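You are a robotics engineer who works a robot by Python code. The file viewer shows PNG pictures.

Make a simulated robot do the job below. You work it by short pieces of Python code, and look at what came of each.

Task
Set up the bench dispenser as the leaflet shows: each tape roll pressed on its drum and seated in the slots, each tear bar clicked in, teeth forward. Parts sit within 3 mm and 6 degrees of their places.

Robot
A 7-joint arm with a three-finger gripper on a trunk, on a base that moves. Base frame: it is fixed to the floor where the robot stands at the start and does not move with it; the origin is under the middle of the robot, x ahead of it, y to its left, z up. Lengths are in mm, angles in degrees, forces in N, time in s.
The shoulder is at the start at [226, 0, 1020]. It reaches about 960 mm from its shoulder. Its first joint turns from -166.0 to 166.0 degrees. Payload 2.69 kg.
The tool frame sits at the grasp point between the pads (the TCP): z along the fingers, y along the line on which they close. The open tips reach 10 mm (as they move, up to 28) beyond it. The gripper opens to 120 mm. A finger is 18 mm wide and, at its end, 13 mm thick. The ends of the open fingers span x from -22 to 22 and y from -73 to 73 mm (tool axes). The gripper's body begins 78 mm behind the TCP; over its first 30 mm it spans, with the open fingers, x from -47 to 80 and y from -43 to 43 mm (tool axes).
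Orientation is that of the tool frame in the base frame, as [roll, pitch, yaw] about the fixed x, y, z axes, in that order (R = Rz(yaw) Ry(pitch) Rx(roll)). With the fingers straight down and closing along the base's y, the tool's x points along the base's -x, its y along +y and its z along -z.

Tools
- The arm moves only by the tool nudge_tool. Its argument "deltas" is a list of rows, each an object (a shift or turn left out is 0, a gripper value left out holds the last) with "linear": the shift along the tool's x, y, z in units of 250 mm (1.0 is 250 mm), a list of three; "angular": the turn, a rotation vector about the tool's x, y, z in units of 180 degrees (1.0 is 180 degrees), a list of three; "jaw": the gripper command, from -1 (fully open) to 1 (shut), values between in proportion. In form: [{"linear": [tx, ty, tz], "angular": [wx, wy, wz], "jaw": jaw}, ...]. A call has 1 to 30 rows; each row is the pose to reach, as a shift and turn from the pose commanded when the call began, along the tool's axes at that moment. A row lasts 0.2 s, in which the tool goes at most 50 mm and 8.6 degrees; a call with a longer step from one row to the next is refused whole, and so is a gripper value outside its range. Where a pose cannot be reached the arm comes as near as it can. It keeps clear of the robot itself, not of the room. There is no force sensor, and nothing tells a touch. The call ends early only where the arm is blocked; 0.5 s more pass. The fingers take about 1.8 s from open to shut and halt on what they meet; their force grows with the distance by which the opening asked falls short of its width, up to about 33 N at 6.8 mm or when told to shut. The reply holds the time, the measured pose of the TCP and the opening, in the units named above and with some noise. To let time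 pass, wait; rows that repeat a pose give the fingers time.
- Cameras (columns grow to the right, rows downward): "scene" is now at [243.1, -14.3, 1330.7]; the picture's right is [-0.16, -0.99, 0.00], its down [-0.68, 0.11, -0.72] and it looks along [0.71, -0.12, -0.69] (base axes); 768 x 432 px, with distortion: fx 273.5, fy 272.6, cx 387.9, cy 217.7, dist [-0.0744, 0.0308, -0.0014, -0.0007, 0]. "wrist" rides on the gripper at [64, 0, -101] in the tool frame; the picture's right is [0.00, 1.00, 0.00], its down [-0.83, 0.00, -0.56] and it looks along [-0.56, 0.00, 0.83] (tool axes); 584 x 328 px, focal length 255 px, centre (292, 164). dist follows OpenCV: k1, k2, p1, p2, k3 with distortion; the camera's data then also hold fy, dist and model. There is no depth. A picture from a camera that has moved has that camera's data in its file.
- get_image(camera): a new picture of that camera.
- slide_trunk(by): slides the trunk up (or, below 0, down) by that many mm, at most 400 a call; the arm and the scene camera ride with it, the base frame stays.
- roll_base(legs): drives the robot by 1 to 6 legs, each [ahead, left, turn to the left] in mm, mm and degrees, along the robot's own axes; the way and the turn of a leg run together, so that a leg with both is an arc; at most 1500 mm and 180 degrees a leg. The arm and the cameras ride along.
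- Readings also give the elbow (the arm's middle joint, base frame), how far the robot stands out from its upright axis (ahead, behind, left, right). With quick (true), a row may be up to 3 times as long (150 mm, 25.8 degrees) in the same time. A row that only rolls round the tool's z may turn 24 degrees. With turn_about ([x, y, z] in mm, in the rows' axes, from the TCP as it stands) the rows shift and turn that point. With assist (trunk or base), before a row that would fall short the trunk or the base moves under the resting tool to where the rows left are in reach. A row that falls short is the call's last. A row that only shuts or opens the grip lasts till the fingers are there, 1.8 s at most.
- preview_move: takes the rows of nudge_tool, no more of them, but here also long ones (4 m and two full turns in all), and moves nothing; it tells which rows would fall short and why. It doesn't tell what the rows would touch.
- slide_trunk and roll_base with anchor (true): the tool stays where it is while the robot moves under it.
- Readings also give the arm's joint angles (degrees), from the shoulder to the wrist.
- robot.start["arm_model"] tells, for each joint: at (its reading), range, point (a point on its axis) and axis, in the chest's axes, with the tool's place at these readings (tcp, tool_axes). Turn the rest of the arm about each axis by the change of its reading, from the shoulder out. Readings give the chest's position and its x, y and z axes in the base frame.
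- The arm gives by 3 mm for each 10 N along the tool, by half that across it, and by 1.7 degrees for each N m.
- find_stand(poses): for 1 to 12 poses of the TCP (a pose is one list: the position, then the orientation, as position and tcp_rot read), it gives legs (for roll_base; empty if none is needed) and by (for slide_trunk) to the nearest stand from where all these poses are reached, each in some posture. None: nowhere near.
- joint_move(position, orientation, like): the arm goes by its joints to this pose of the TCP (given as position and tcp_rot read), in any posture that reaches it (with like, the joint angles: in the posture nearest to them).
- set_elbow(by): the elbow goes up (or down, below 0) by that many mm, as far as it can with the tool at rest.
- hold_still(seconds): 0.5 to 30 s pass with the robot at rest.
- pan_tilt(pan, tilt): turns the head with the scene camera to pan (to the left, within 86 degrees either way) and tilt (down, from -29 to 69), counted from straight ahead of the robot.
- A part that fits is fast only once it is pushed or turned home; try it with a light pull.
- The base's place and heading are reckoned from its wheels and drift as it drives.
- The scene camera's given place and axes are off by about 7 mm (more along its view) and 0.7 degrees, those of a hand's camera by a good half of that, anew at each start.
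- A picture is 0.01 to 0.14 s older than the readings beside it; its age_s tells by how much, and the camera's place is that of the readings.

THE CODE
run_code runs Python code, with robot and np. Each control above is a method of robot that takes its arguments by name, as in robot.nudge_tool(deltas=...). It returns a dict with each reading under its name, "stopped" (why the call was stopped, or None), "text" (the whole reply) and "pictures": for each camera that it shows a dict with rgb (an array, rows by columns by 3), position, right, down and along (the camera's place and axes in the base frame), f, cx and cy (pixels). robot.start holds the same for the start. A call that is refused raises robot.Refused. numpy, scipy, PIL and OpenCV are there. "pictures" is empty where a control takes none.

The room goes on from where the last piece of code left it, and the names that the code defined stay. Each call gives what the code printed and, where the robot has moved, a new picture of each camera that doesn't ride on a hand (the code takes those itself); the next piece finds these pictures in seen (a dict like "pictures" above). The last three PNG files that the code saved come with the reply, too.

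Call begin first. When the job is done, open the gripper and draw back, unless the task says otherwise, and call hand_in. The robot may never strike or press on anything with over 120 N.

Request:
begin()

```text
The code runs in /workdir/runs/start0.
time_s: 0.0
position: [414.8, -251.8, 1099.5]
tcp_rot: [-180.0, 0.1, -180.0]
opening: 119.9
joint angles: [-15.4, 115.2, 51.3, 115.1, 48.4, 109.4, 63.9]
elbow: [537.3, 59.3, 1191.4]
trunk travel left (down, up): [-597.0, 16.0]
robot x, y, heading: [0.4, 0.3, 0.0]
stands out: [615.0, 306.0, 306.0, 334.0]
chest position: [127.8, -0.1, 1020.6]
chest axes: [[1.0, 0.0, 0.0], [0.0, 1.0, 0.0], [0.0, 0.0, 1.0]]
head pan, tilt: [-9.4, 43.7]
at 0 s; pictures: scene
```

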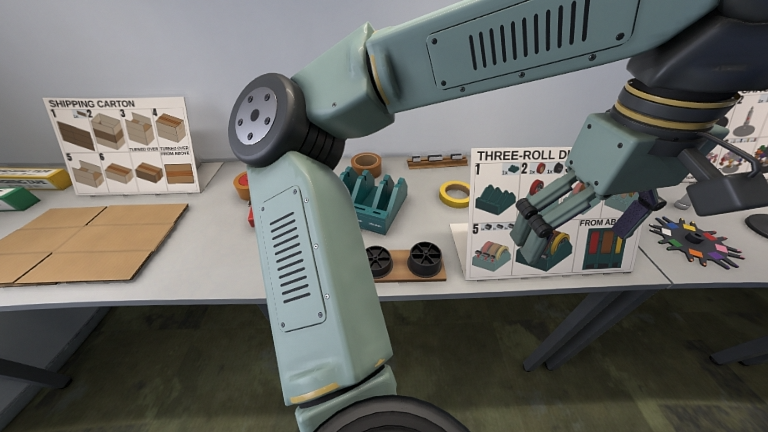

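```python
from PIL import Image
import json
s=robot.start
for k,v in s.items():
    if k!='pictures': print(k, v)
print({k:{kk:(vv if kk!='rgb' else vv.shape) for kk,vv in v.items()} for k,v in s['pictures'].items()})
r=robot.get_image(camera='wrist')
print(r['text'])
p=r['pictures']['wrist']
print({kk:(vv if kk!='rgb' else vv.shape) for kk,vv in p.items()})
Image.fromarray(p['rgb']).resize((1168,656),Image.LANCZOS).save('w.png')
```

```text
stopped None
text time_s: 0.0
position: [414.8, -251.8, 1099.5]
tcp_rot: [-180.0, 0.1, -180.0]
opening: 119.9
joint angles: [-15.4, 115.2, 51.3, 115.1, 48.4, 109.4, 63.9]
elbow: [537.3, 59.3, 1191.4]
trunk travel left (down, up): [-597.0, 16.0]
robot x, y, heading: [0.4, 0.3, 0.0]
stands out: [615.0, 306.0, 306.0, 334.0]
chest position: [127.8, -0.1, 1020.6]
chest axes: [[1.0, 0.0, 0.0], [0.0, 1.0, 0.0], [0.0, 0.0, 1.0]]
head pan, tilt: [-9.4, 43.7]
time_s 0.0
position [414.8, -251.8, 1099.5]
tcp_rot [-180.0, 0.1, -180.0]
opening 119.9
joint angles [-15.4, 115.2, 51.3, 115.1, 48.4, 109.4, 63.9]
elbow [537.3, 59.3, 1191.4]
trunk travel left (down, up) [-597.0, 16.0]
robot x, y, heading [0.4, 0.3, 0.0]
stands out [615.0, 306.0, 306.0, 334.0]
chest position [127.8, -0.1, 1020.6]
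chest axes [[1.0, 0.0, 0.0], [0.0, 1.0, 0.0], [0.0, 0.0, 1.0]]
head pan, tilt [-9.4, 43.7]
arm_model {'at': [-15.37, 115.22, 51.26, 115.11, 48.41, 109.36, 63.87], 'range': [[-164.0, 164.0], [-66.0, 124.0], [-147.0, 147.0], [2.0, 147.0], [-164.0, 164.0], [-115.0, 115.0], [-172.0, 172.0]], 'point': [[100.0, 0.0, 100.0], [100.0, 0.0, 0.0], [194.2, 25.9, 46.0], [412.3, 57.3, 173.4], [391.5, -44.9, 233.7], [289.7, -252.2, 314.9], [289.7, -252.2, 244.9]], 'axis': [[0.0, 0.0, -1.0], [0.2651, -0.9642, 0.0], [0.8723, 0.2398, 0.4261], [0.4864, -0.5153, -0.7057], [-0.4158, -0.8468, 0.3318], [0.8976, -0.4408, -0.0001], [-0.0003, -0.0002, -1.0]], 'slides': [False, False, False, False, False, False, False], 'tcp': [289.6, -252.3, 79.5], 'tool_axes': [[-1.0, 0.0005, 0.0003], [0.0005, 1.0, -0.0002], [-0.0003, -0.0002, -1.0]]}
{'scene': {'position': array([ 243.1,  -14.3, 1330.7]), 'right': array([-0.1625, -0.9867,  0.    ]), 'down': array([-0.6818,  0.1123, -0.7229]), 'along': array([ 0.7133, -0.1175, -0.6909]), 'f': 273.5, 'cx': 387.9, 'cy': 217.7, 'fy': 272.6, 'dist': array([-0.0744,  0.0308, -0.0014, -0.0007,  0.    ]), 'model': 'radial', 'age_s': 0.051, 'rgb': (432, 768, 3)}, 'wrist': {'position': array([ 350.8, -252.6, 1201.4]), 'right': array([-5.e-03,  1.e+00, -5.e-04]), 'down': array([0.831 , 0.0044, 0.5563]), 'along': array([ 0.5563,  0.0023, -0.831 ]), 'f': 254.8, 'cx': 292.0, 'cy': 164.0, 'age_s': 0.022, 'rgb': (328, 584, 3)}}
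taken
{'position': array([ 350.8, -252.6, 1201.4]), 'right': array([-5.e-03,  1.e+00, -5.e-04]), 'down': array([0.831 , 0.0044, 0.5563]), 'along': array([ 0.5563,  0.0023, -0.831 ]), 'f': 254.8, 'cx': 292.0, 'cy': 164.0, 'age_s': 0.022, 'rgb': (328, 584, 3)}
at 0 s; pictures: w.png
```

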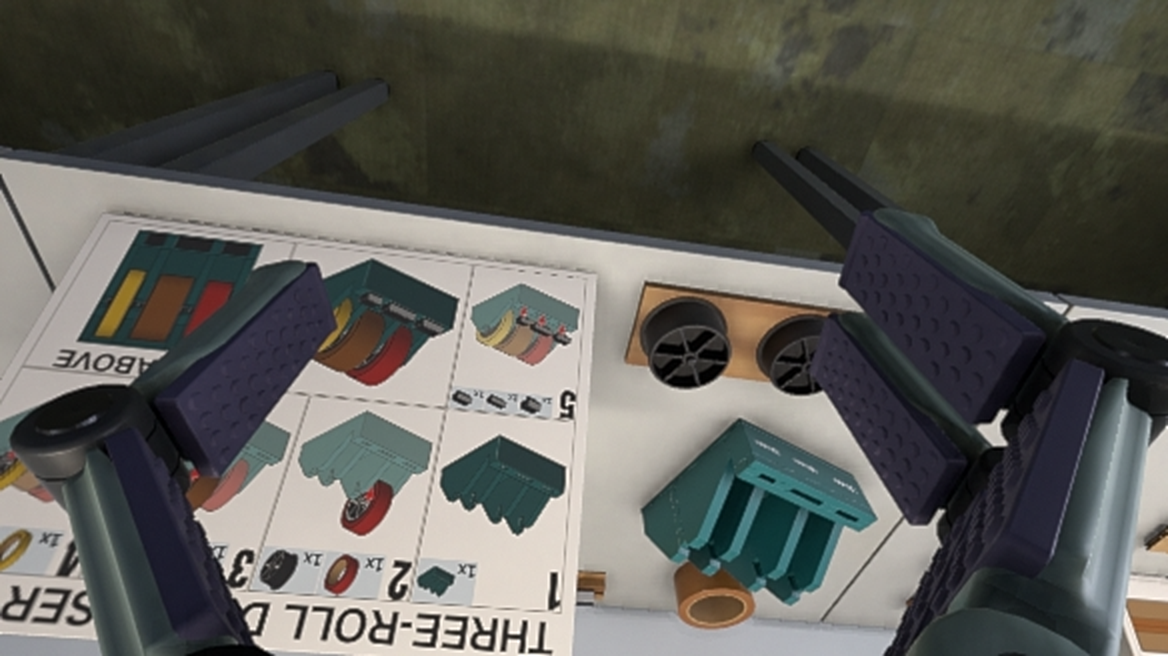

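```python
import time, cv2, pickle
from scipy.spatial.transform import Rotation as Rot
np.set_printoptions(precision=2,suppress=True)
ST={'r':robot.start}
def RofE(e): return Rot.from_euler('xyz',e,degrees=True).as_matrix()
def EofR(R): return Rot.from_matrix(R).as_euler('xyz',degrees=True)
def upd(r):
    if 'position' in r: ST['r']=r
    return r
def pose():
    r=ST['r']; return np.array(r['position'],float), RofE(r['tcp_rot'])
def brief(r=None):
    r=r or ST['r']
    print('t',r.get('time_s'),'pos',r.get('position'),'rot',r.get('tcp_rot'),'open',r.get('opening'),'J',r.get('joint angles'),'stop',r.get('stopped'))
PICS={}
def shot(name,cam='wrist',scale=2,rot=True,save=True):
    r=robot.get_image(camera=cam); p=r['pictures'][cam]
    PICS[name]=p
    if save:
        im=Image.fromarray(p['rgb'])
        im=im.resize((int(im.width*scale),int(im.height*scale)),Image.LANCZOS)
        im.save(name+'.png')
    return p
def ray(p,u,v):
    if 'dist' in p:
        K=np.array([[p['f'],0,p['cx']],[0,p.get('fy',p['f']),p['cy']],[0,0,1]])
        x,y=cv2.undistortPoints(np.array([[[u,v]]],float),K,np.array(p['dist']))[0,0]
    else:
        x,y=(u-p['cx'])/p['f'],(v-p['cy'])/p['f']
    d=np.array(p['right'])*x+np.array(p['down'])*y+np.array(p['along'])
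    return np.array(p['position'],float), d/np.linalg.norm(d)
def onz(p,u,v,z):
    o,d=ray(p,u,v); return o+d*(z-o[2])/d[2]
def proj(p,X):
    X=np.atleast_2d(X)-np.array(p['position'])
    c=np.stack([X@p['right'],X@p['down'],X@p['along']],1)
    if 'dist' in p:
        K=np.array([[p['f'],0,p['cx']],[0,p.get('fy',p['f']),p['cy']],[0,0,1]])
        return cv2.projectPoints(c,np.zeros(3),np.zeros(3),K,np.array(p['dist']))[0][:,0]
    return np.stack([p['cx']+p['f']*c[:,0]/c[:,2],p['cy']+p['f']*c[:,1]/c[:,2]],1)
def tri(obs):
    A=np.zeros((3,3));b=np.zeros(3)
    rs=[ray(PICS[n] if isinstance(n,str) else n,u,v) for n,u,v in obs]
    for o,d in rs:
        M=np.eye(3)-np.outer(d,d);A+=M;b+=M@o
    X=np.linalg.solve(A,b)
    return X,[float(np.linalg.norm(np.cross(X-o,d))) for o,d in rs]
w=robot.start['pictures']['wrist']; sc=robot.start['pictures']['scene']
print(tri([(sc,425,253),(w,345,178)]))
print(tri([(sc,366,160),(w,358,304)]))
print(tri([(sc,446,279),(w,322,141)]))
r=upd(robot.set_elbow(by=-300)); print(r['text'])
```

```text
(array([ 614.21, -160.06,  848.9 ]), [0.9515681749233588, 0.9515681749235243])
(array([1041.74,  -71.69,  840.25]), [2.05698596073059, 2.0569859607306396])
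(array([ 563.84, -199.49,  809.  ]), [0.8857911984310503, 0.8857911984308294])
time_s: 0.7
position: [414.9, -251.8, 1099.3]
tcp_rot: [-179.9, 0.0, -180.0]
opening: 119.9
joint angles: [-10.9, 110.2, 48.8, 115.1, 50.8, 114.3, 59.4]
elbow: [555.4, 36.0, 1166.4]
out of reach, approached as far as the arm can: row 1
trunk travel left (down, up): [-597.0, 16.0]
robot x, y, heading: [0.4, 0.3, 0.0]
stands out: [631.0, 306.0, 306.0, 334.0]
chest position: [127.0, 1.4, 1020.0]
chest axes: [[1.0, 0.0, -0.0001], [0.0, 1.0, 0.0001], [0.0001, -0.0001, 1.0]]
head pan, tilt: [-9.4, 43.7]
at 1 s; pictures: scene
```

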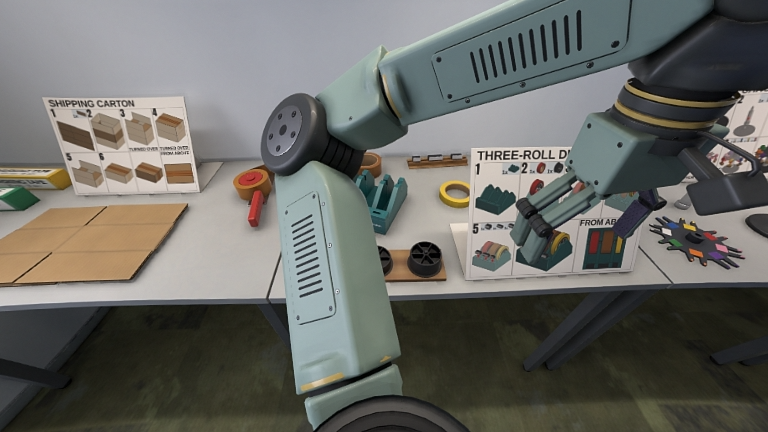

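```python
CMD={'p':None,'R':None,'jaw':-1.0}
def sync():
    CMD['p'],CMD['R']=pose()
sync()
def jawof(mm): return float(np.clip(1-2*mm/120.0,-1,1))
def rows_to(wps,step=35,astep=7.0,p0=None,R0=None):
    # wps: list of (p,R[,jaw]) in base frame
    p0=CMD['p'] if p0 is None else p0; R0=CMD['R'] if R0 is None else R0
    rows=[];pc,Rc=p0,R0
    for w in wps:
        p,R=np.array(w[0],float),w[1]
        rv=Rot.from_matrix(Rc.T@R).as_rotvec()
        n=max(1,int(np.ceil(max(np.linalg.norm(p-pc)/step,np.degrees(np.linalg.norm(rv))/astep)-1e-9)))
        for i in range(1,n+1):
            pi=pc+(p-pc)*i/n; Ri=Rc@Rot.from_rotvec(rv*i/n).as_matrix()
            rows.append((pi,Ri))
        pc,Rc=p,R
    return rows
def mkdel(rows,p0,R0,jaw=None):
    out=[]
    for pi,Ri in rows:
        d={'linear':[float(x) for x in R0.T@(pi-p0)/250],'angular':[float(x) for x in Rot.from_matrix(R0.T@Ri).as_rotvec()/np.pi]}
        if jaw is not None: d['jaw']=jaw
        out.append(d)
    return out
def move(p=None,R=None,step=35,astep=7.0,jaw=None,wps=None,quiet=False,**kw):
    if wps is None:
        wps=[(CMD['p'] if p is None else p, CMD['R'] if R is None else R)]
    rows=rows_to(wps,step,astep)
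    while rows:
        ch,rows=rows[:28],rows[28:]
        r=upd(robot.nudge_tool(deltas=mkdel(ch,CMD['p'],CMD['R'],jaw),**kw))
        bad=r['stopped'] or 'out of reach' in r['text'] or 'short' in r['text']
        if bad:
            print('!!',r['text']); sync(); return r
        CMD['p'],CMD['R']=ch[-1]
    if jaw is not None: CMD['jaw']=jaw
    if not quiet: brief(r)
    return r
def prev(wps):
    rows=[(np.array(w[0],float),w[1]) for w in wps]
    r=robot.preview_move(deltas=mkdel(rows,CMD['p'],CMD['R'])); print(r['text']); return r
def grip(mm,n=1):
    j=jawof(mm); r=upd(robot.nudge_tool(deltas=[{'jaw':j}]*n)); CMD['jaw']=j; brief(r); return r
def Rz(a): return Rot.from_euler('z',a,degrees=True).as_matrix()
def Ry(a): return Rot.from_euler('y',a,degrees=True).as_matrix()
def Rx(a): return Rot.from_euler('x',a,degrees=True).as_matrix()
RD=np.diag([-1.,1,-1])
prev([([250,-550,1100],Rz(-40)@RD)])
r=move([250,-550,1100],Rz(-40)@RD); print(r['text'])
```

```text
every row is in reach
t 3.1 pos [247.5, -551.7, 1101.8] rot [179.7, -0.2, 139.8] open 119.9 J [49.1, 117.5, 76.8, 67.7, 67.6, 111.6, 95.8] stop None
time_s: 3.1
position: [247.5, -551.7, 1101.8]
tcp_rot: [179.7, -0.2, 139.8]
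opening: 119.9
joint angles: [49.1, 117.5, 76.8, 67.7, 67.6, 111.6, 95.8]
elbow: [406.7, -263.1, 1192.7]
joints allow a turn about the tool's z of: [70.0, -270.0]
trunk travel left (down, up): [-597.0, 16.0]
robot x, y, heading: [0.4, 0.3, 0.0]
stands out: [476.0, 306.0, 306.0, 617.0]
chest position: [126.2, -0.2, 1020.7]
chest axes: [[1.0, 0.0001, -0.0003], [-0.0001, 1.0, -0.0003], [0.0003, 0.0003, 1.0]]
head pan, tilt: [-9.4, 43.7]
at 3 s; pictures: scene
```

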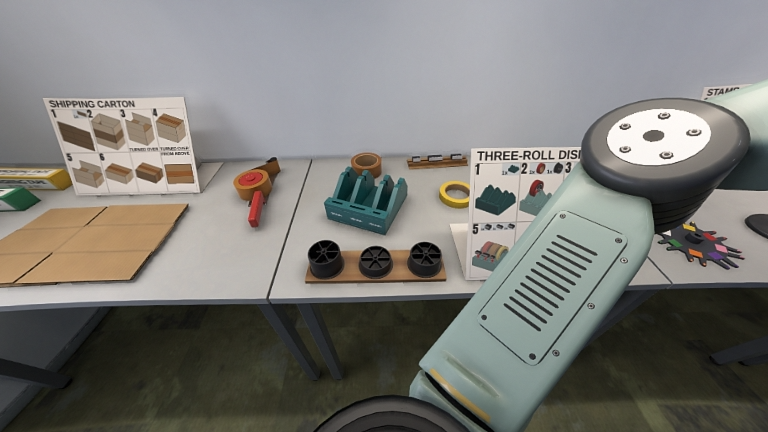

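```python
def crop(p,box,scale,name,rot=False,grid=None):
    if isinstance(p,str): p=PICS[p]
    x0,y0,x1,y1=box
    im=Image.fromarray(p['rgb']).crop(box).resize((int((x1-x0)*scale),int((y1-y0)*scale)),Image.BICUBIC)
    if grid:
        from PIL import ImageDraw
        d=ImageDraw.Draw(im)
        for x in range((x0//grid+1)*grid,x1,grid):
            X=(x+0.5-x0)*scale; d.line([(X,0),(X,8)],fill=(255,255,0)); d.text((X+2,8),str(x),fill=(255,255,0))
        for y in range((y0//grid+1)*grid,y1,grid):
            Y=(y+0.5-y0)*scale; d.line([(0,Y),(8,Y)],fill=(255,255,0)); d.text((10,Y-5),str(y),fill=(255,255,0))
    if rot: im=im.rotate(180)
    im.save(name+'.png')
PICS['s1']=seen['scene']
crop('s1',(220,130,520,310),4.5,'c1',grid=20)
for n,(u,v,z) in dict(drumL=(324,250,850),drumM=(375,256,830),drumR=(425,251,850),brown=(366,159,850),yellow=(455,190,820),barL=(416,157,820),barR=(457,155,820),dispFL=(327,219,800),dispFR=(386,234,800),dispBR=(407,196,800),leafBL=(466,280,800),leafBR=(632,272,800)).items():
    print(n,onz(PICS['s1'],u,v,z))
```

```text
drumL [657.87  64.83 850.  ]
drumM [638.06 -48.89 830.  ]
drumR [ 618.03 -160.92  850.  ]
brown [1028.5   -70.24  850.  ]
yellow [ 858.06 -322.31  820.  ]
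barL [1062.3  -249.88  820.  ]
barR [1053.16 -399.5   820.  ]
dispFL [813.6  65.  800. ]
dispFR [730.25 -89.23 800.  ]
dispBR [ 877.02 -177.85  800.  ]
leafBL [ 557.96 -247.04  800.  ]
leafBR [ 506.9 -654.5  800. ]
at 3 s; pictures: c1.png
```

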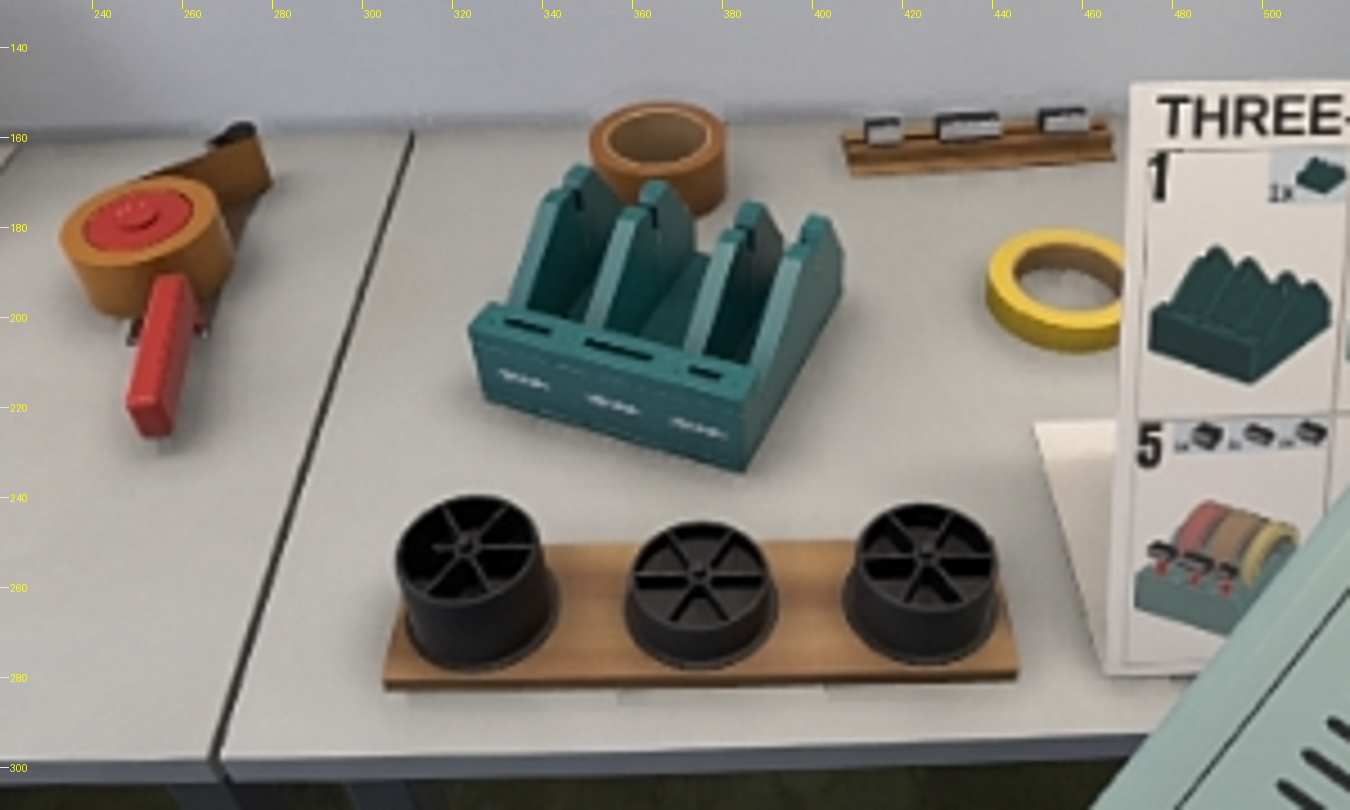

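```python
CAMT=np.array([64.,0,-101]); CAMA=np.degrees(np.arctan2(0.5563,0.831))
def lookpose(cam,target,flip=False):
    # camera at cam, looking at target; the picture is upside down unless flip
    cam=np.array(cam,float); a=np.array(target,float)-cam; a/=np.linalg.norm(a)
    right=np.cross([0,0,1.],a); right/=np.linalg.norm(right)
    if flip: right=-right
    down=np.cross(a,right)
    s,c=np.sin(np.radians(CAMA)),np.cos(np.radians(CAMA))
    x=-c*down-s*a; z=-s*down+c*a
    R=np.stack([x,right,z],1)
    return cam-R@CAMT,R
p,R=lookpose([330,-420,1060],[590,-455,925]); print(p,EofR(R))
prev([(p,R)])
r=move(p,R)
shot('l1',save=False); crop('l1',(0,0,584,328),2.5,'l1',rot=True)
```

```text
[ 433.97 -434.   1002.64] [180.    28.97 172.33]
every row is in reach
t 5.0 pos [434.6, -434.9, 1001.1] rot [-179.8, 28.9, 172.5] open 119.9 J [15.7, 117.4, 79.2, 110.3, 86.1, 104.2, 62.1] stop None
at 5 s; pictures: scene, l1.png
```

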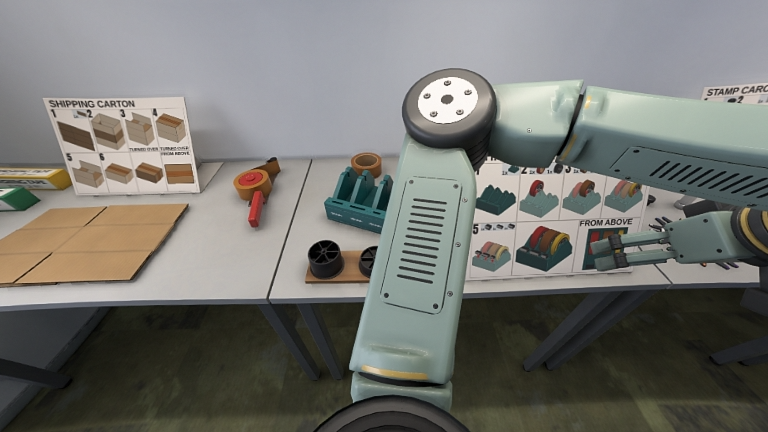

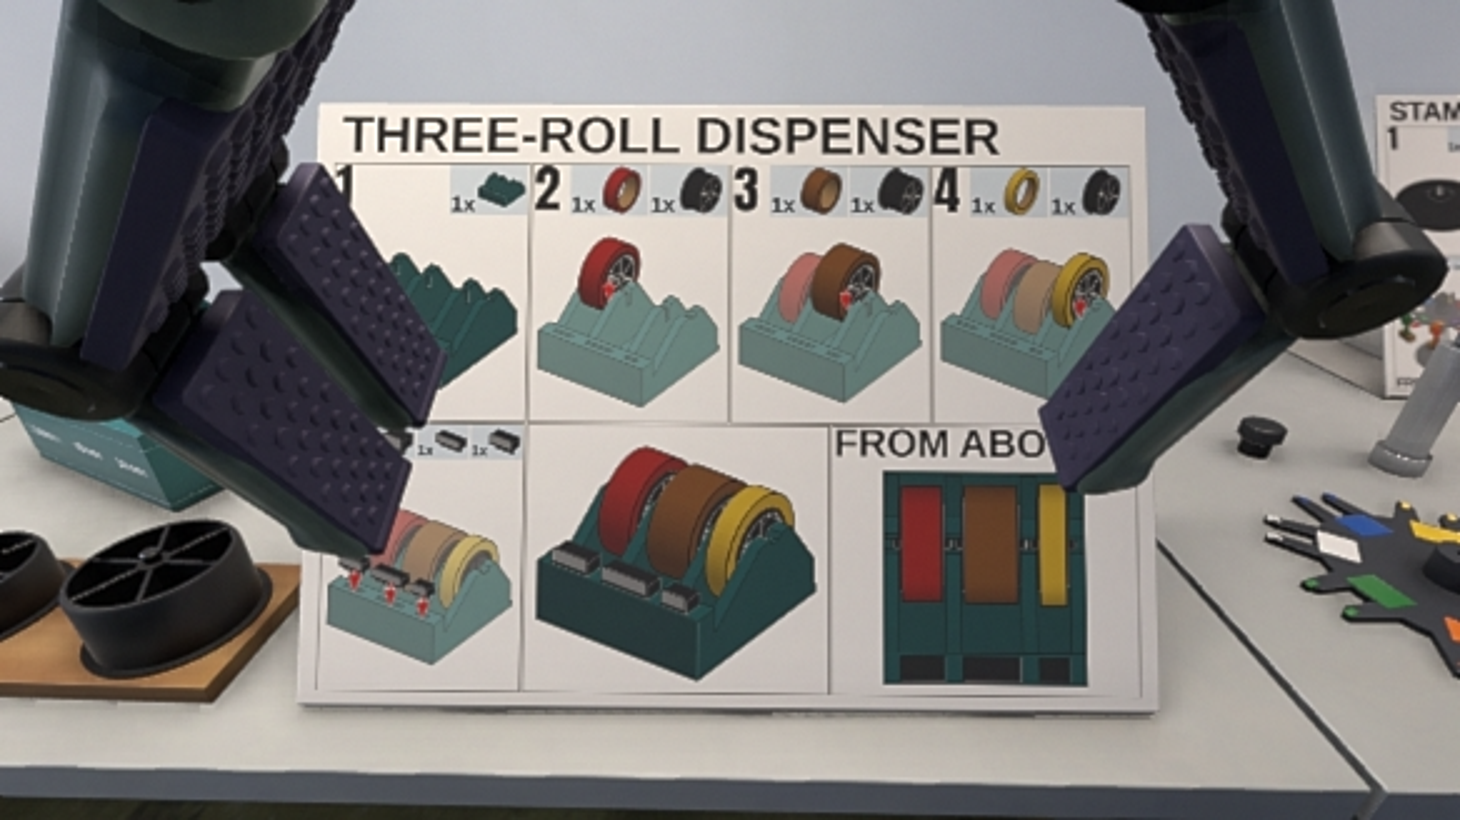

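```python
def ro(X,Y,s=2.5): return (584-X/s-0.5,328-Y/s-0.5)
print(tri([('l1',*ro(319,103)),('s1',470.5,147.5)]))
print(tri([('l1',*ro(299,708)),('s1',465,279)]))
print(tri([('l1',*ro(1158,712)),(sc,631.5,272)]))
for X,Y in [(299,708),(1158,712),(0,765),(1400,785)]:
    print(onz(PICS['l1'],*ro(X,Y),800))
```

```text
(array([ 709.84, -261.63, 1049.32]), [2.6745413127739366, 2.674541312773723])
(array([ 559.14, -245.95,  795.65]), [3.8592077668505644, 3.859207766850491])
(array([ 499.67, -640.84,  806.23]), [4.131616627395926, 4.131616627396002])
[ 550.45 -249.53  800.  ]
[ 499.18 -642.48  800.  ]
[ 536.81 -137.32  800.  ]
[ 455.3  -717.38  800.  ]
at 5 s; pictures: none, as the robot has not moved
```

```python
LO=np.array([552,-248,800.]); Lx=np.array([-0.13,-0.99,0]); Ly=np.array([0.53,-0.07,0.845]); Ln=np.cross(Lx,Ly); print(Ln)
def leaf(a,b,name,d=190):
    t=LO+a*Lx+b*Ly
    p,R=lookpose(t+d*Ln,t)
    move(p,R); shot(name,save=False); crop(name,(0,0,584,328),2.5,name,rot=True)
leaf(110,130,'l2'); leaf(290,130,'l3'); leaf(200,235,'l4')
```

```text
[-0.84  0.11  0.53]
t 6.5 pos [547.9, -358.6, 943.4] rot [-179.9, 24.0, 172.2] open 119.9 J [-5.2, 108.5, 79.2, 117.0, 91.9, 97.1, 75.8] stop None
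t 8.2 pos [524.2, -538.1, 944.0] rot [179.9, 23.8, 172.4] open 119.9 J [25.1, 108.0, 89.0, 84.3, 95.6, 97.6, 79.7] stop None
t 9.4 pos [590.9, -455.0, 1032.3] rot [-179.8, 23.7, 172.3] open 119.9 J [10.0, 114.3, 80.3, 88.0, 89.8, 100.5, 89.7] stop None
at 9 s; pictures: scene, l2.png, l3.png, l4.png
```

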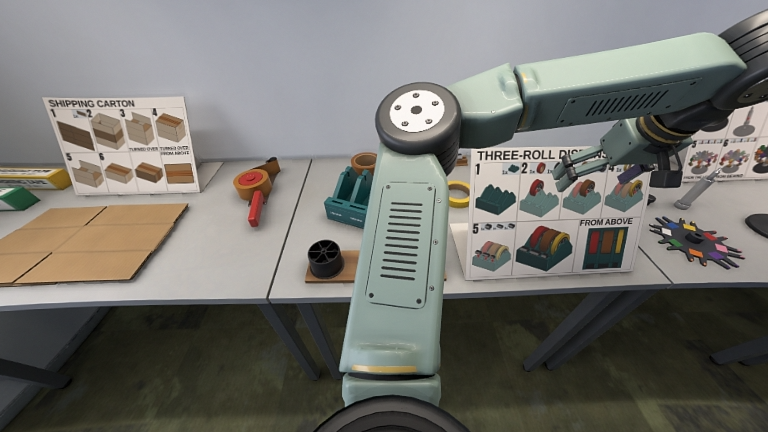

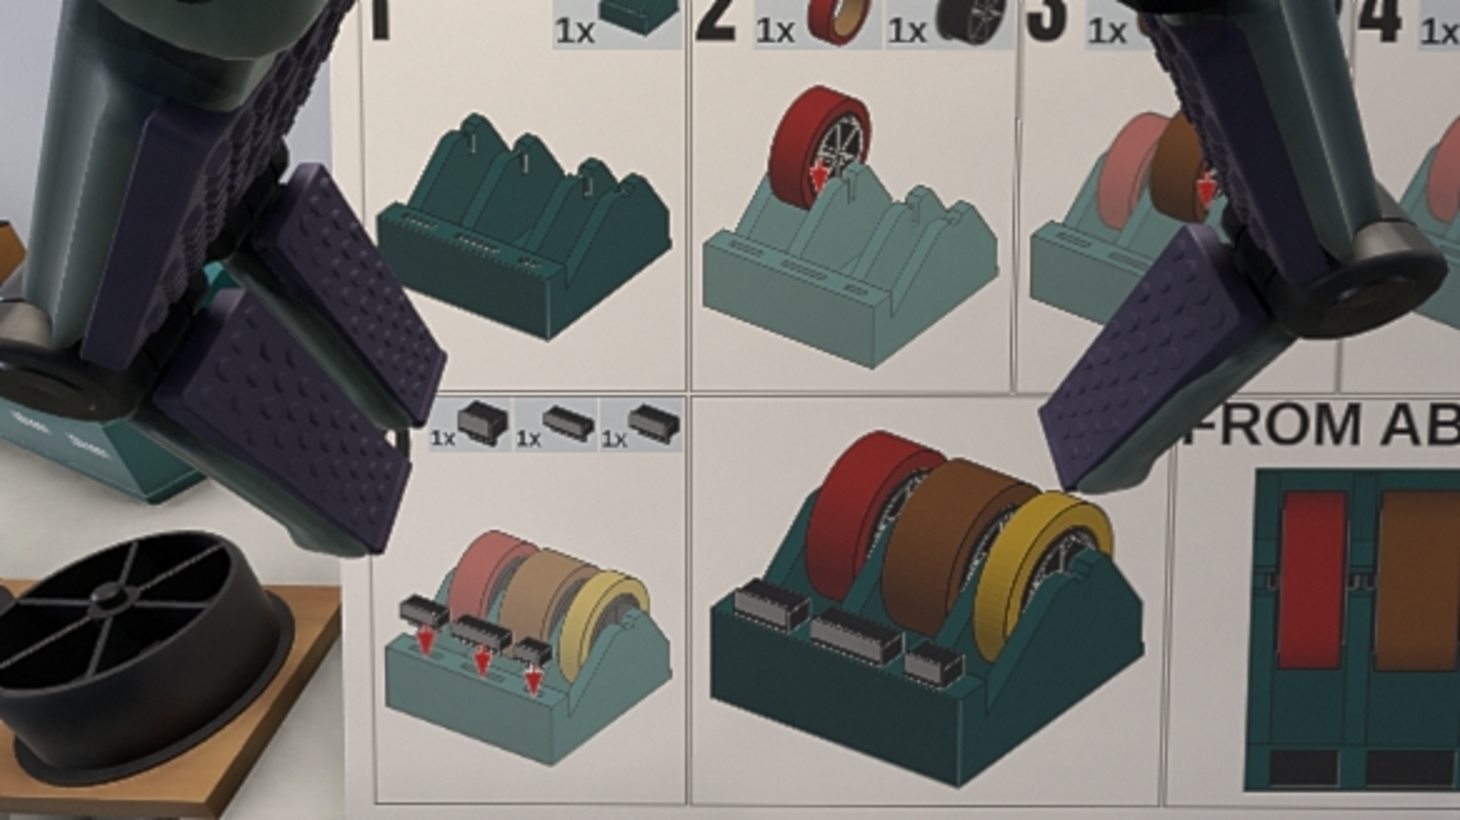

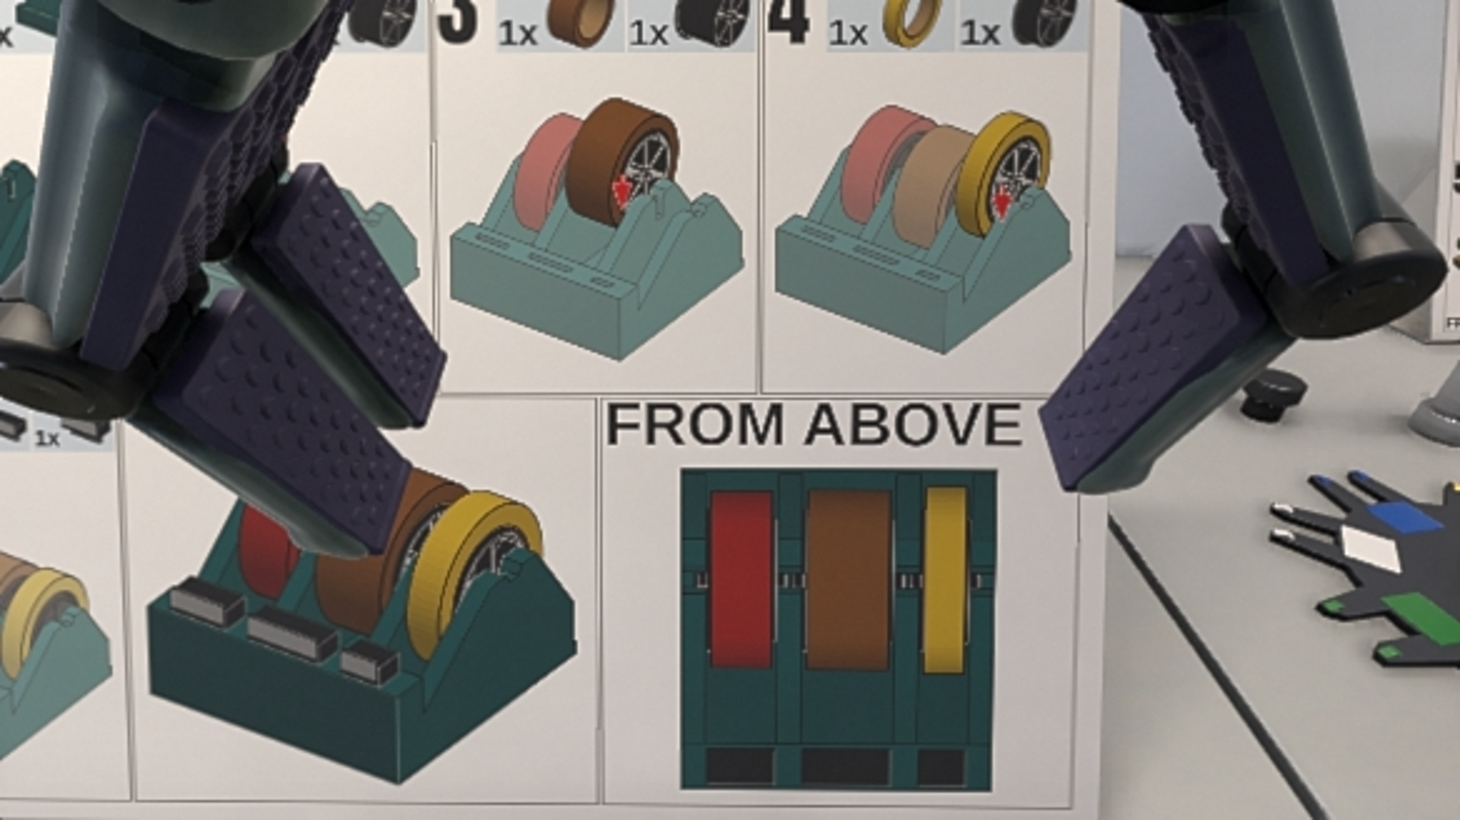

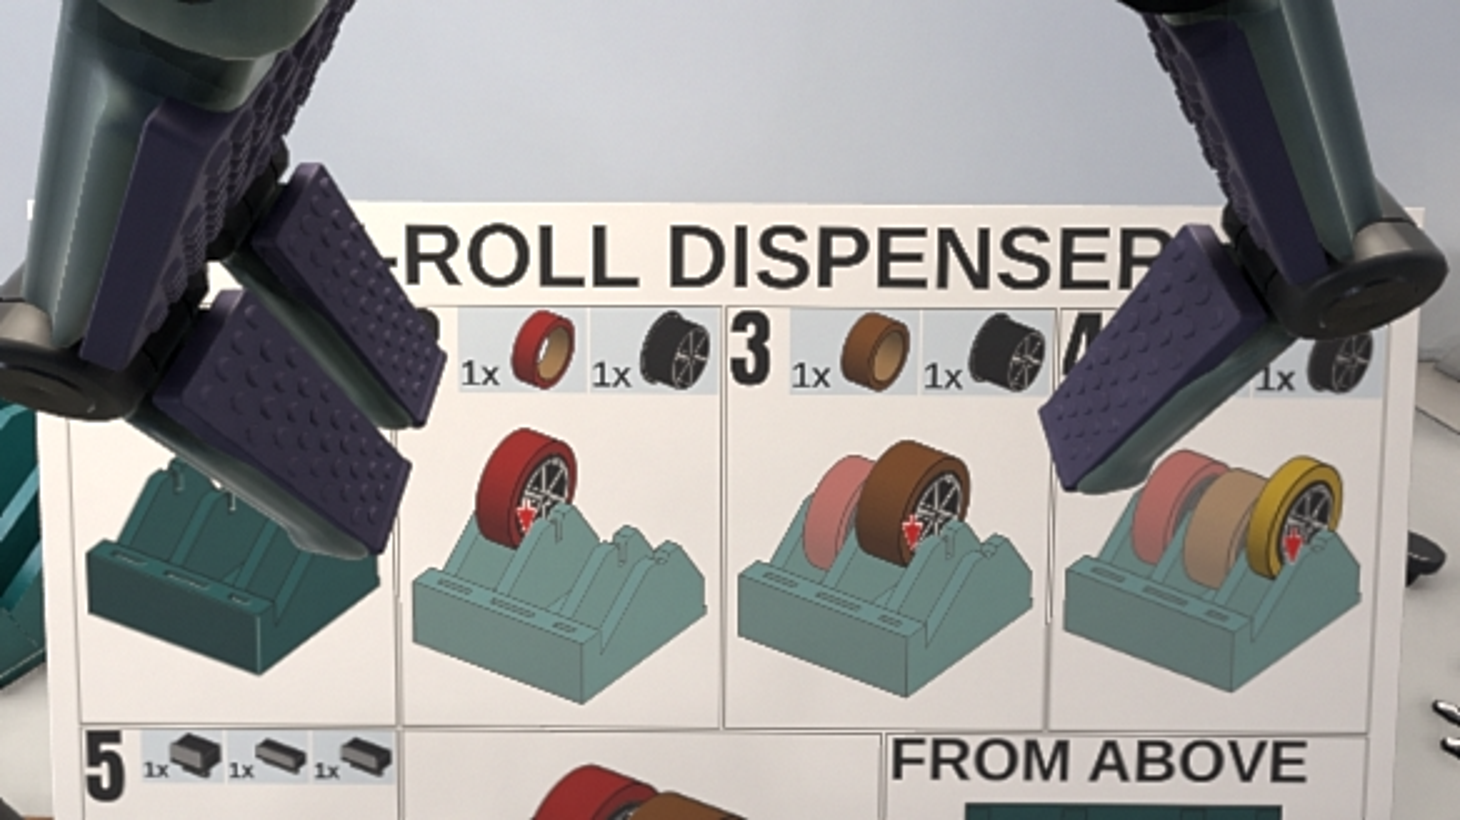

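```python
def cropr(n,box,scale,name,s=2.5):
    X0,Y0,X1,Y1=box
    crop(n,(int(584-X1/s),int(328-Y1/s),int(584-X0/s),int(328-Y0/s)),scale,name,rot=True)
cropr('l3',(660,450,1020,810),7,'c1'); cropr('l4',(450,300,1060,600),6,'c2'); cropr('l2',(360,390,1160,800),4.5,'c3')
```

```text
at 9 s; pictures: c1.png, c2.png, c3.png
```

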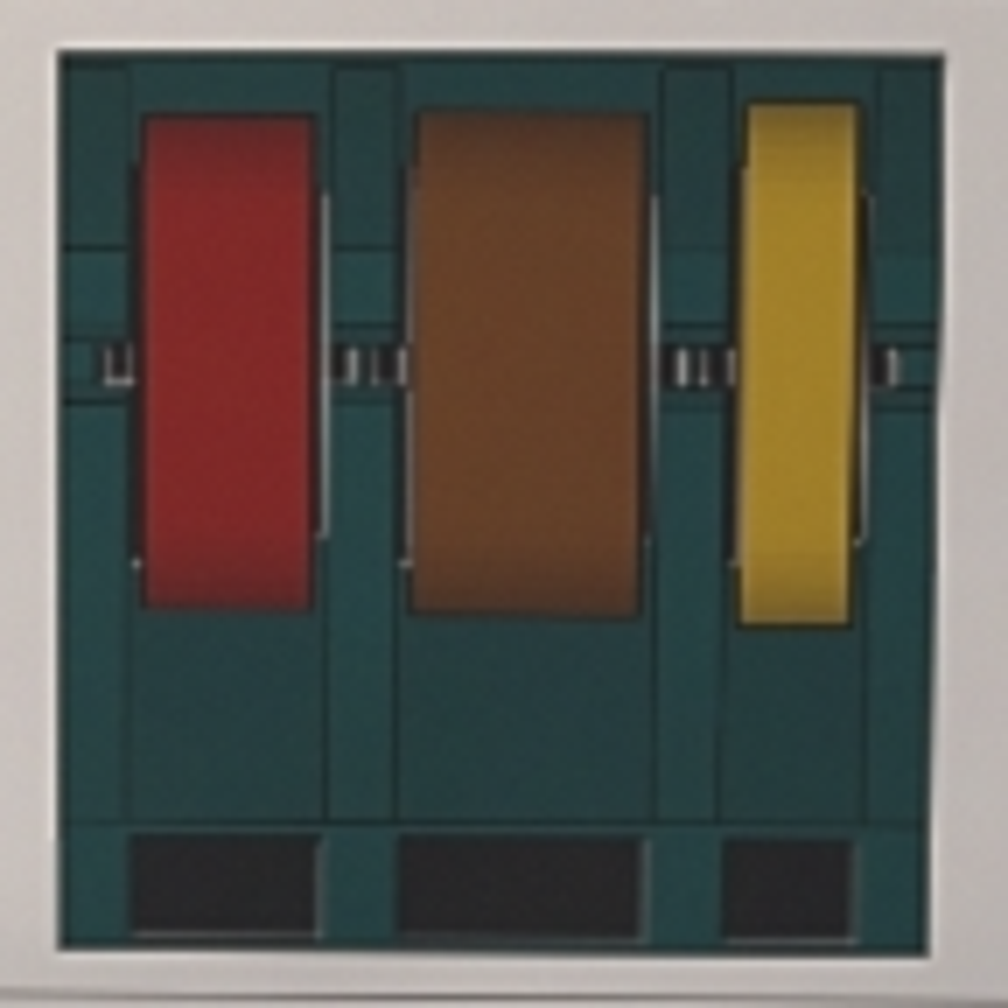

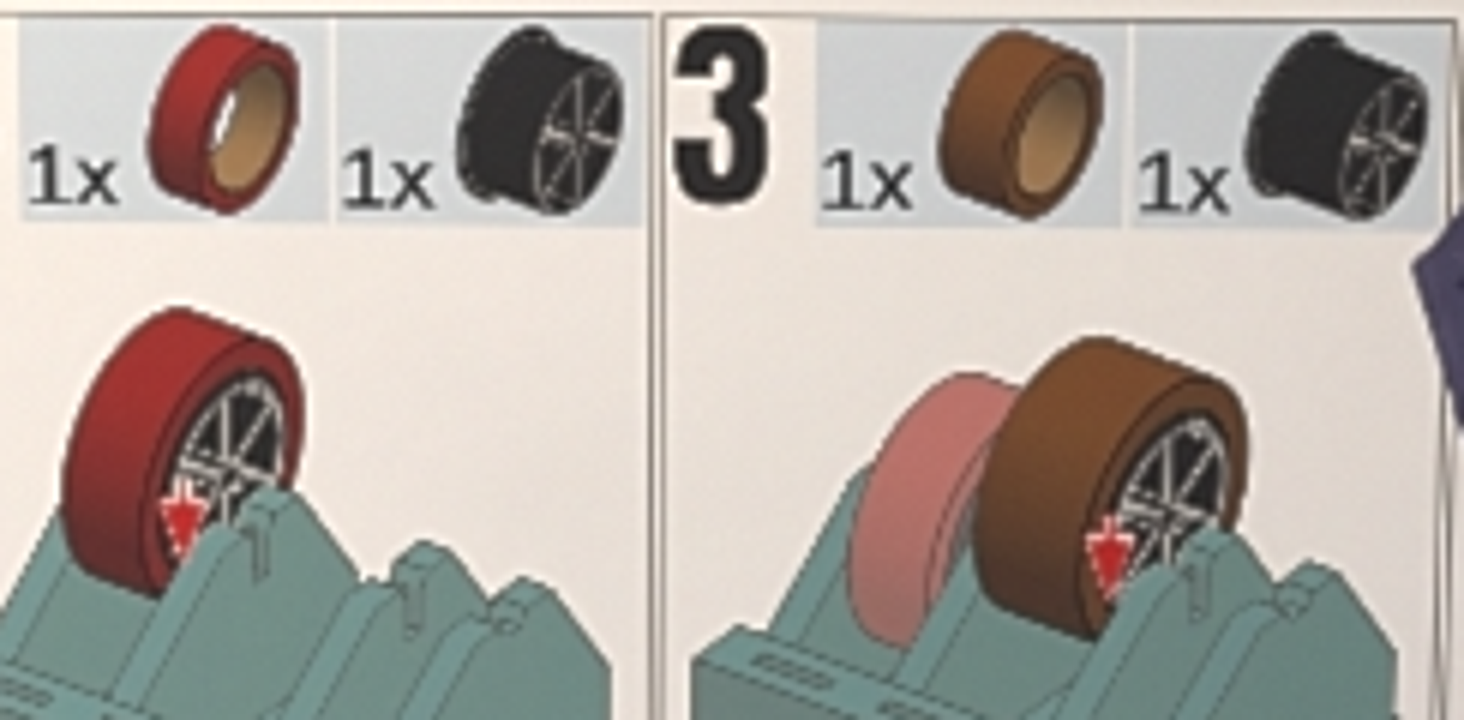

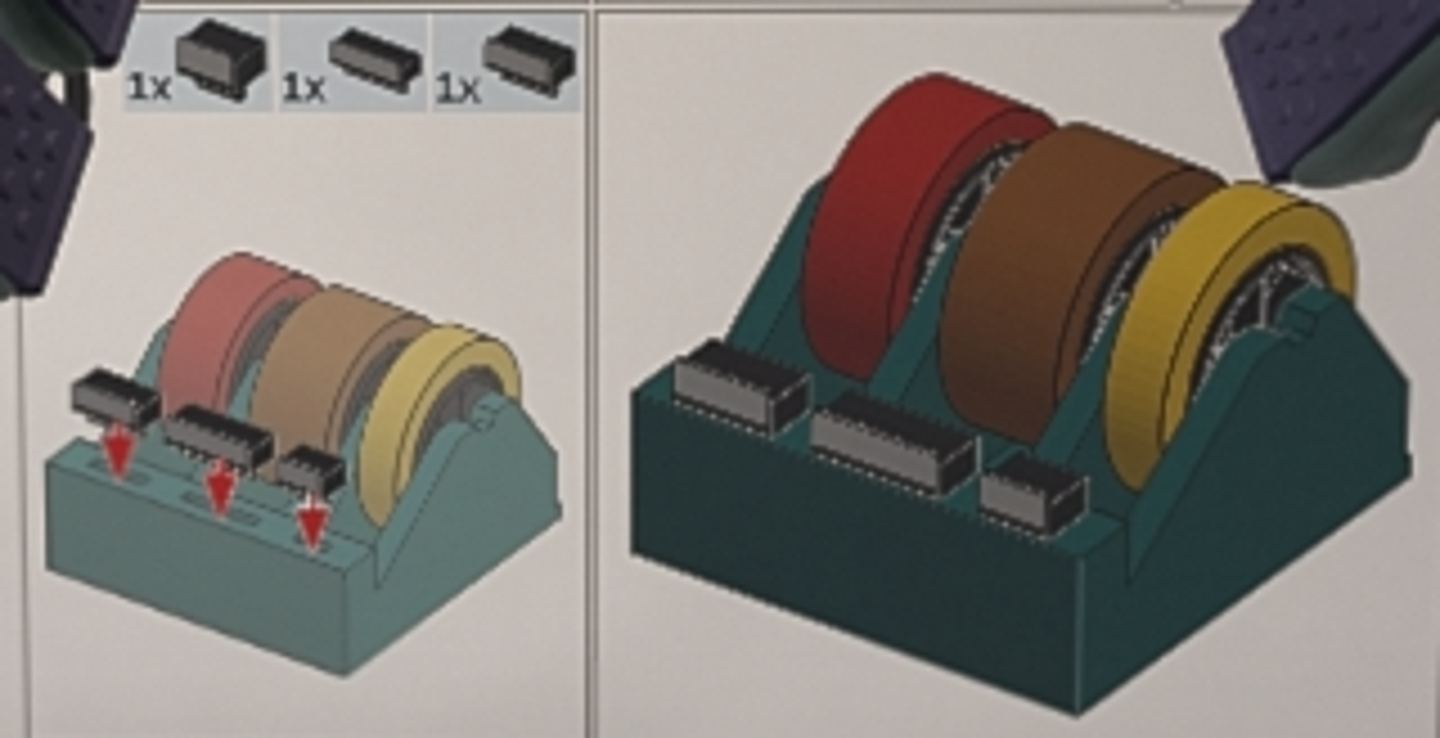

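```python
p,R=pose()
move(wps=[(p+[-50,0,90],RD@Ry(-15)),([560,-150,1120],RD)])
def look(name,s=2.5):
    shot(name,save=False); crop(name,(0,0,584,328),s,name,rot=True)
look('a1')
prev([([800,-150,1120],RD),([850,-330,1130],RD)])
```

```text
t 12.3 pos [560.4, -152.2, 1120.4] rot [-179.9, 0.0, 179.9] open 119.9 J [-35.1, 113.6, 53.7, 104.2, 54.7, 115.3, 94.9] stop None
would fall short: row 2 (row 2: joint 6 at its end (1 is at the shoulder); short by 105.0 mm and 0.0 degrees; no clear posture reaches the last pose from here; it does with the base 200.0 mm ahead and 0.0 to the left; with assist the robot looks for a place from which the rows are in reach)
at 12 s; pictures: scene, a1.png
```

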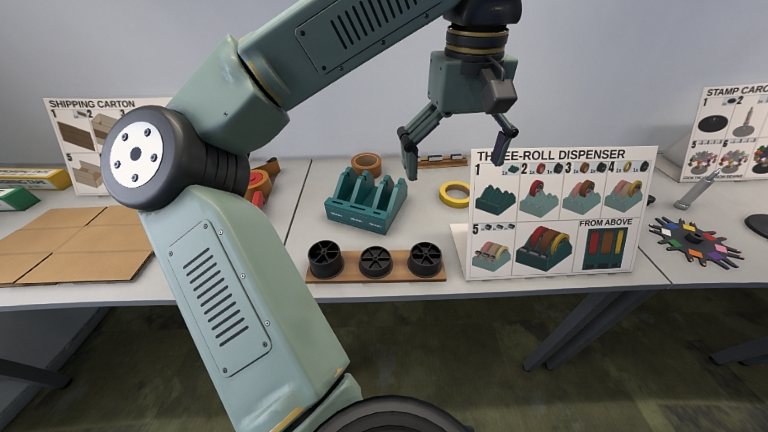

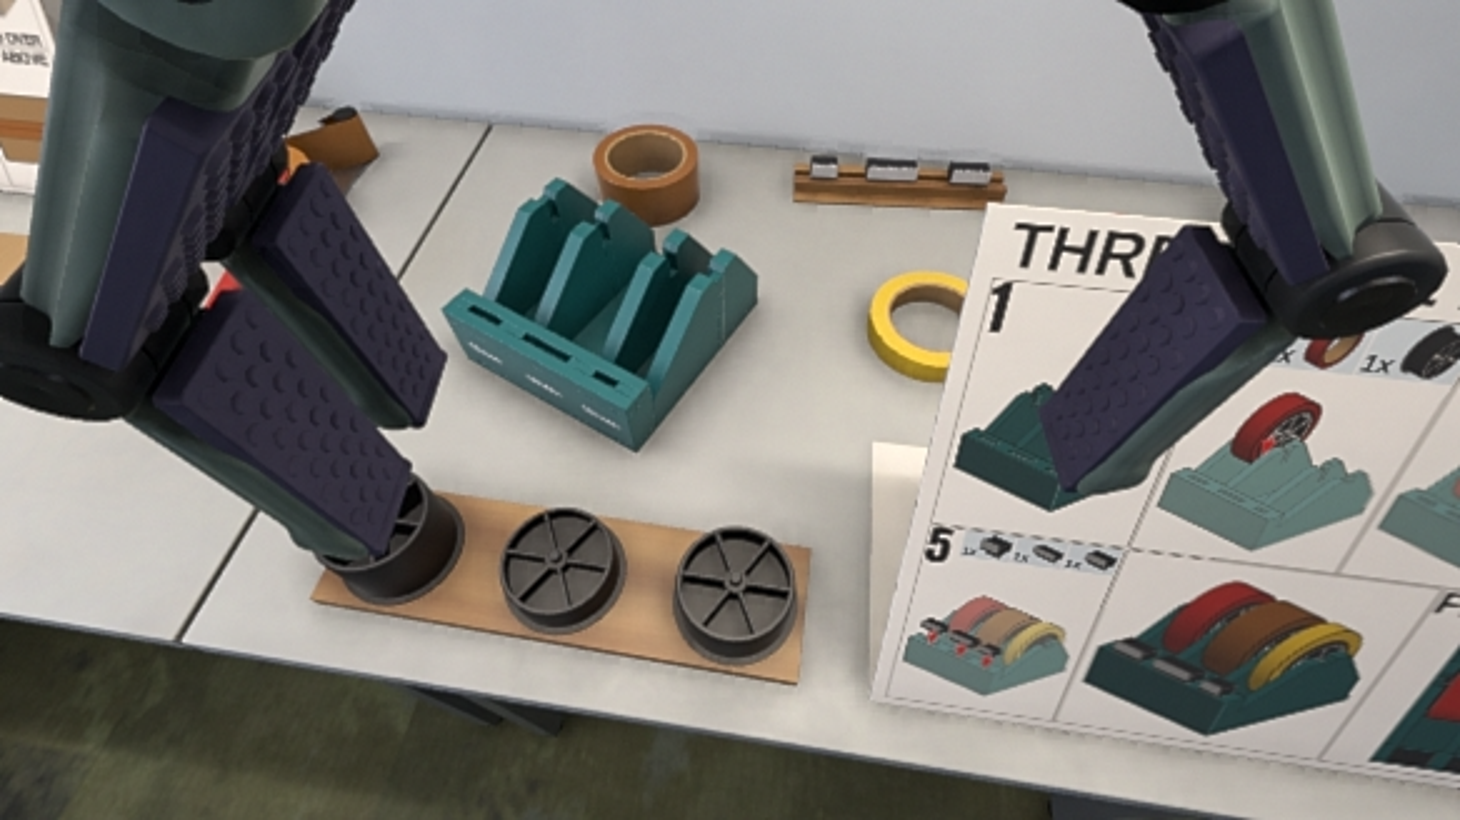

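```python
p,R=lookpose([700,-200,1230],[950,-400,800]); print(p,EofR(R))
prev([(p,R)])
```

```text
[ 753.86 -243.09 1132.33] [180.     2.87 141.34]
every row is in reach
at 12 s; pictures: scene
```

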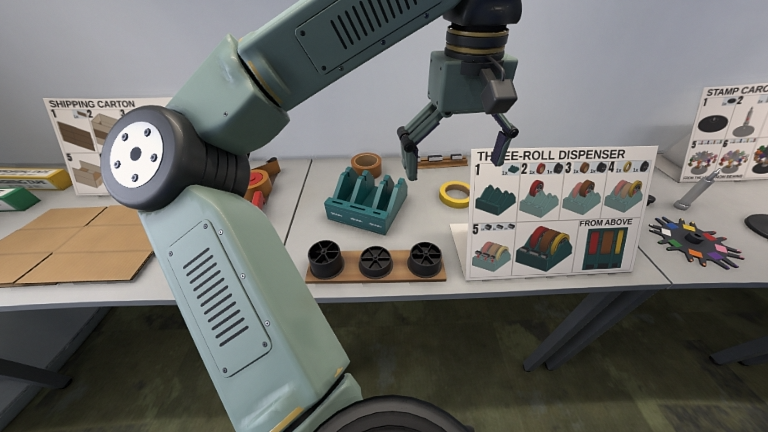

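```python
r=move(p,R); print(r['elbow']); look('a2')
```

```text
t 14.2 pos [754.4, -240.2, 1132.1] rot [180.0, 2.3, 141.3] open 119.9 J [-7.4, 116.1, 72.0, 56.3, 76.9, 116.2, 162.5] stop None
[545.0, 8.8, 1188.4]
at 14 s; pictures: scene, a2.png
```

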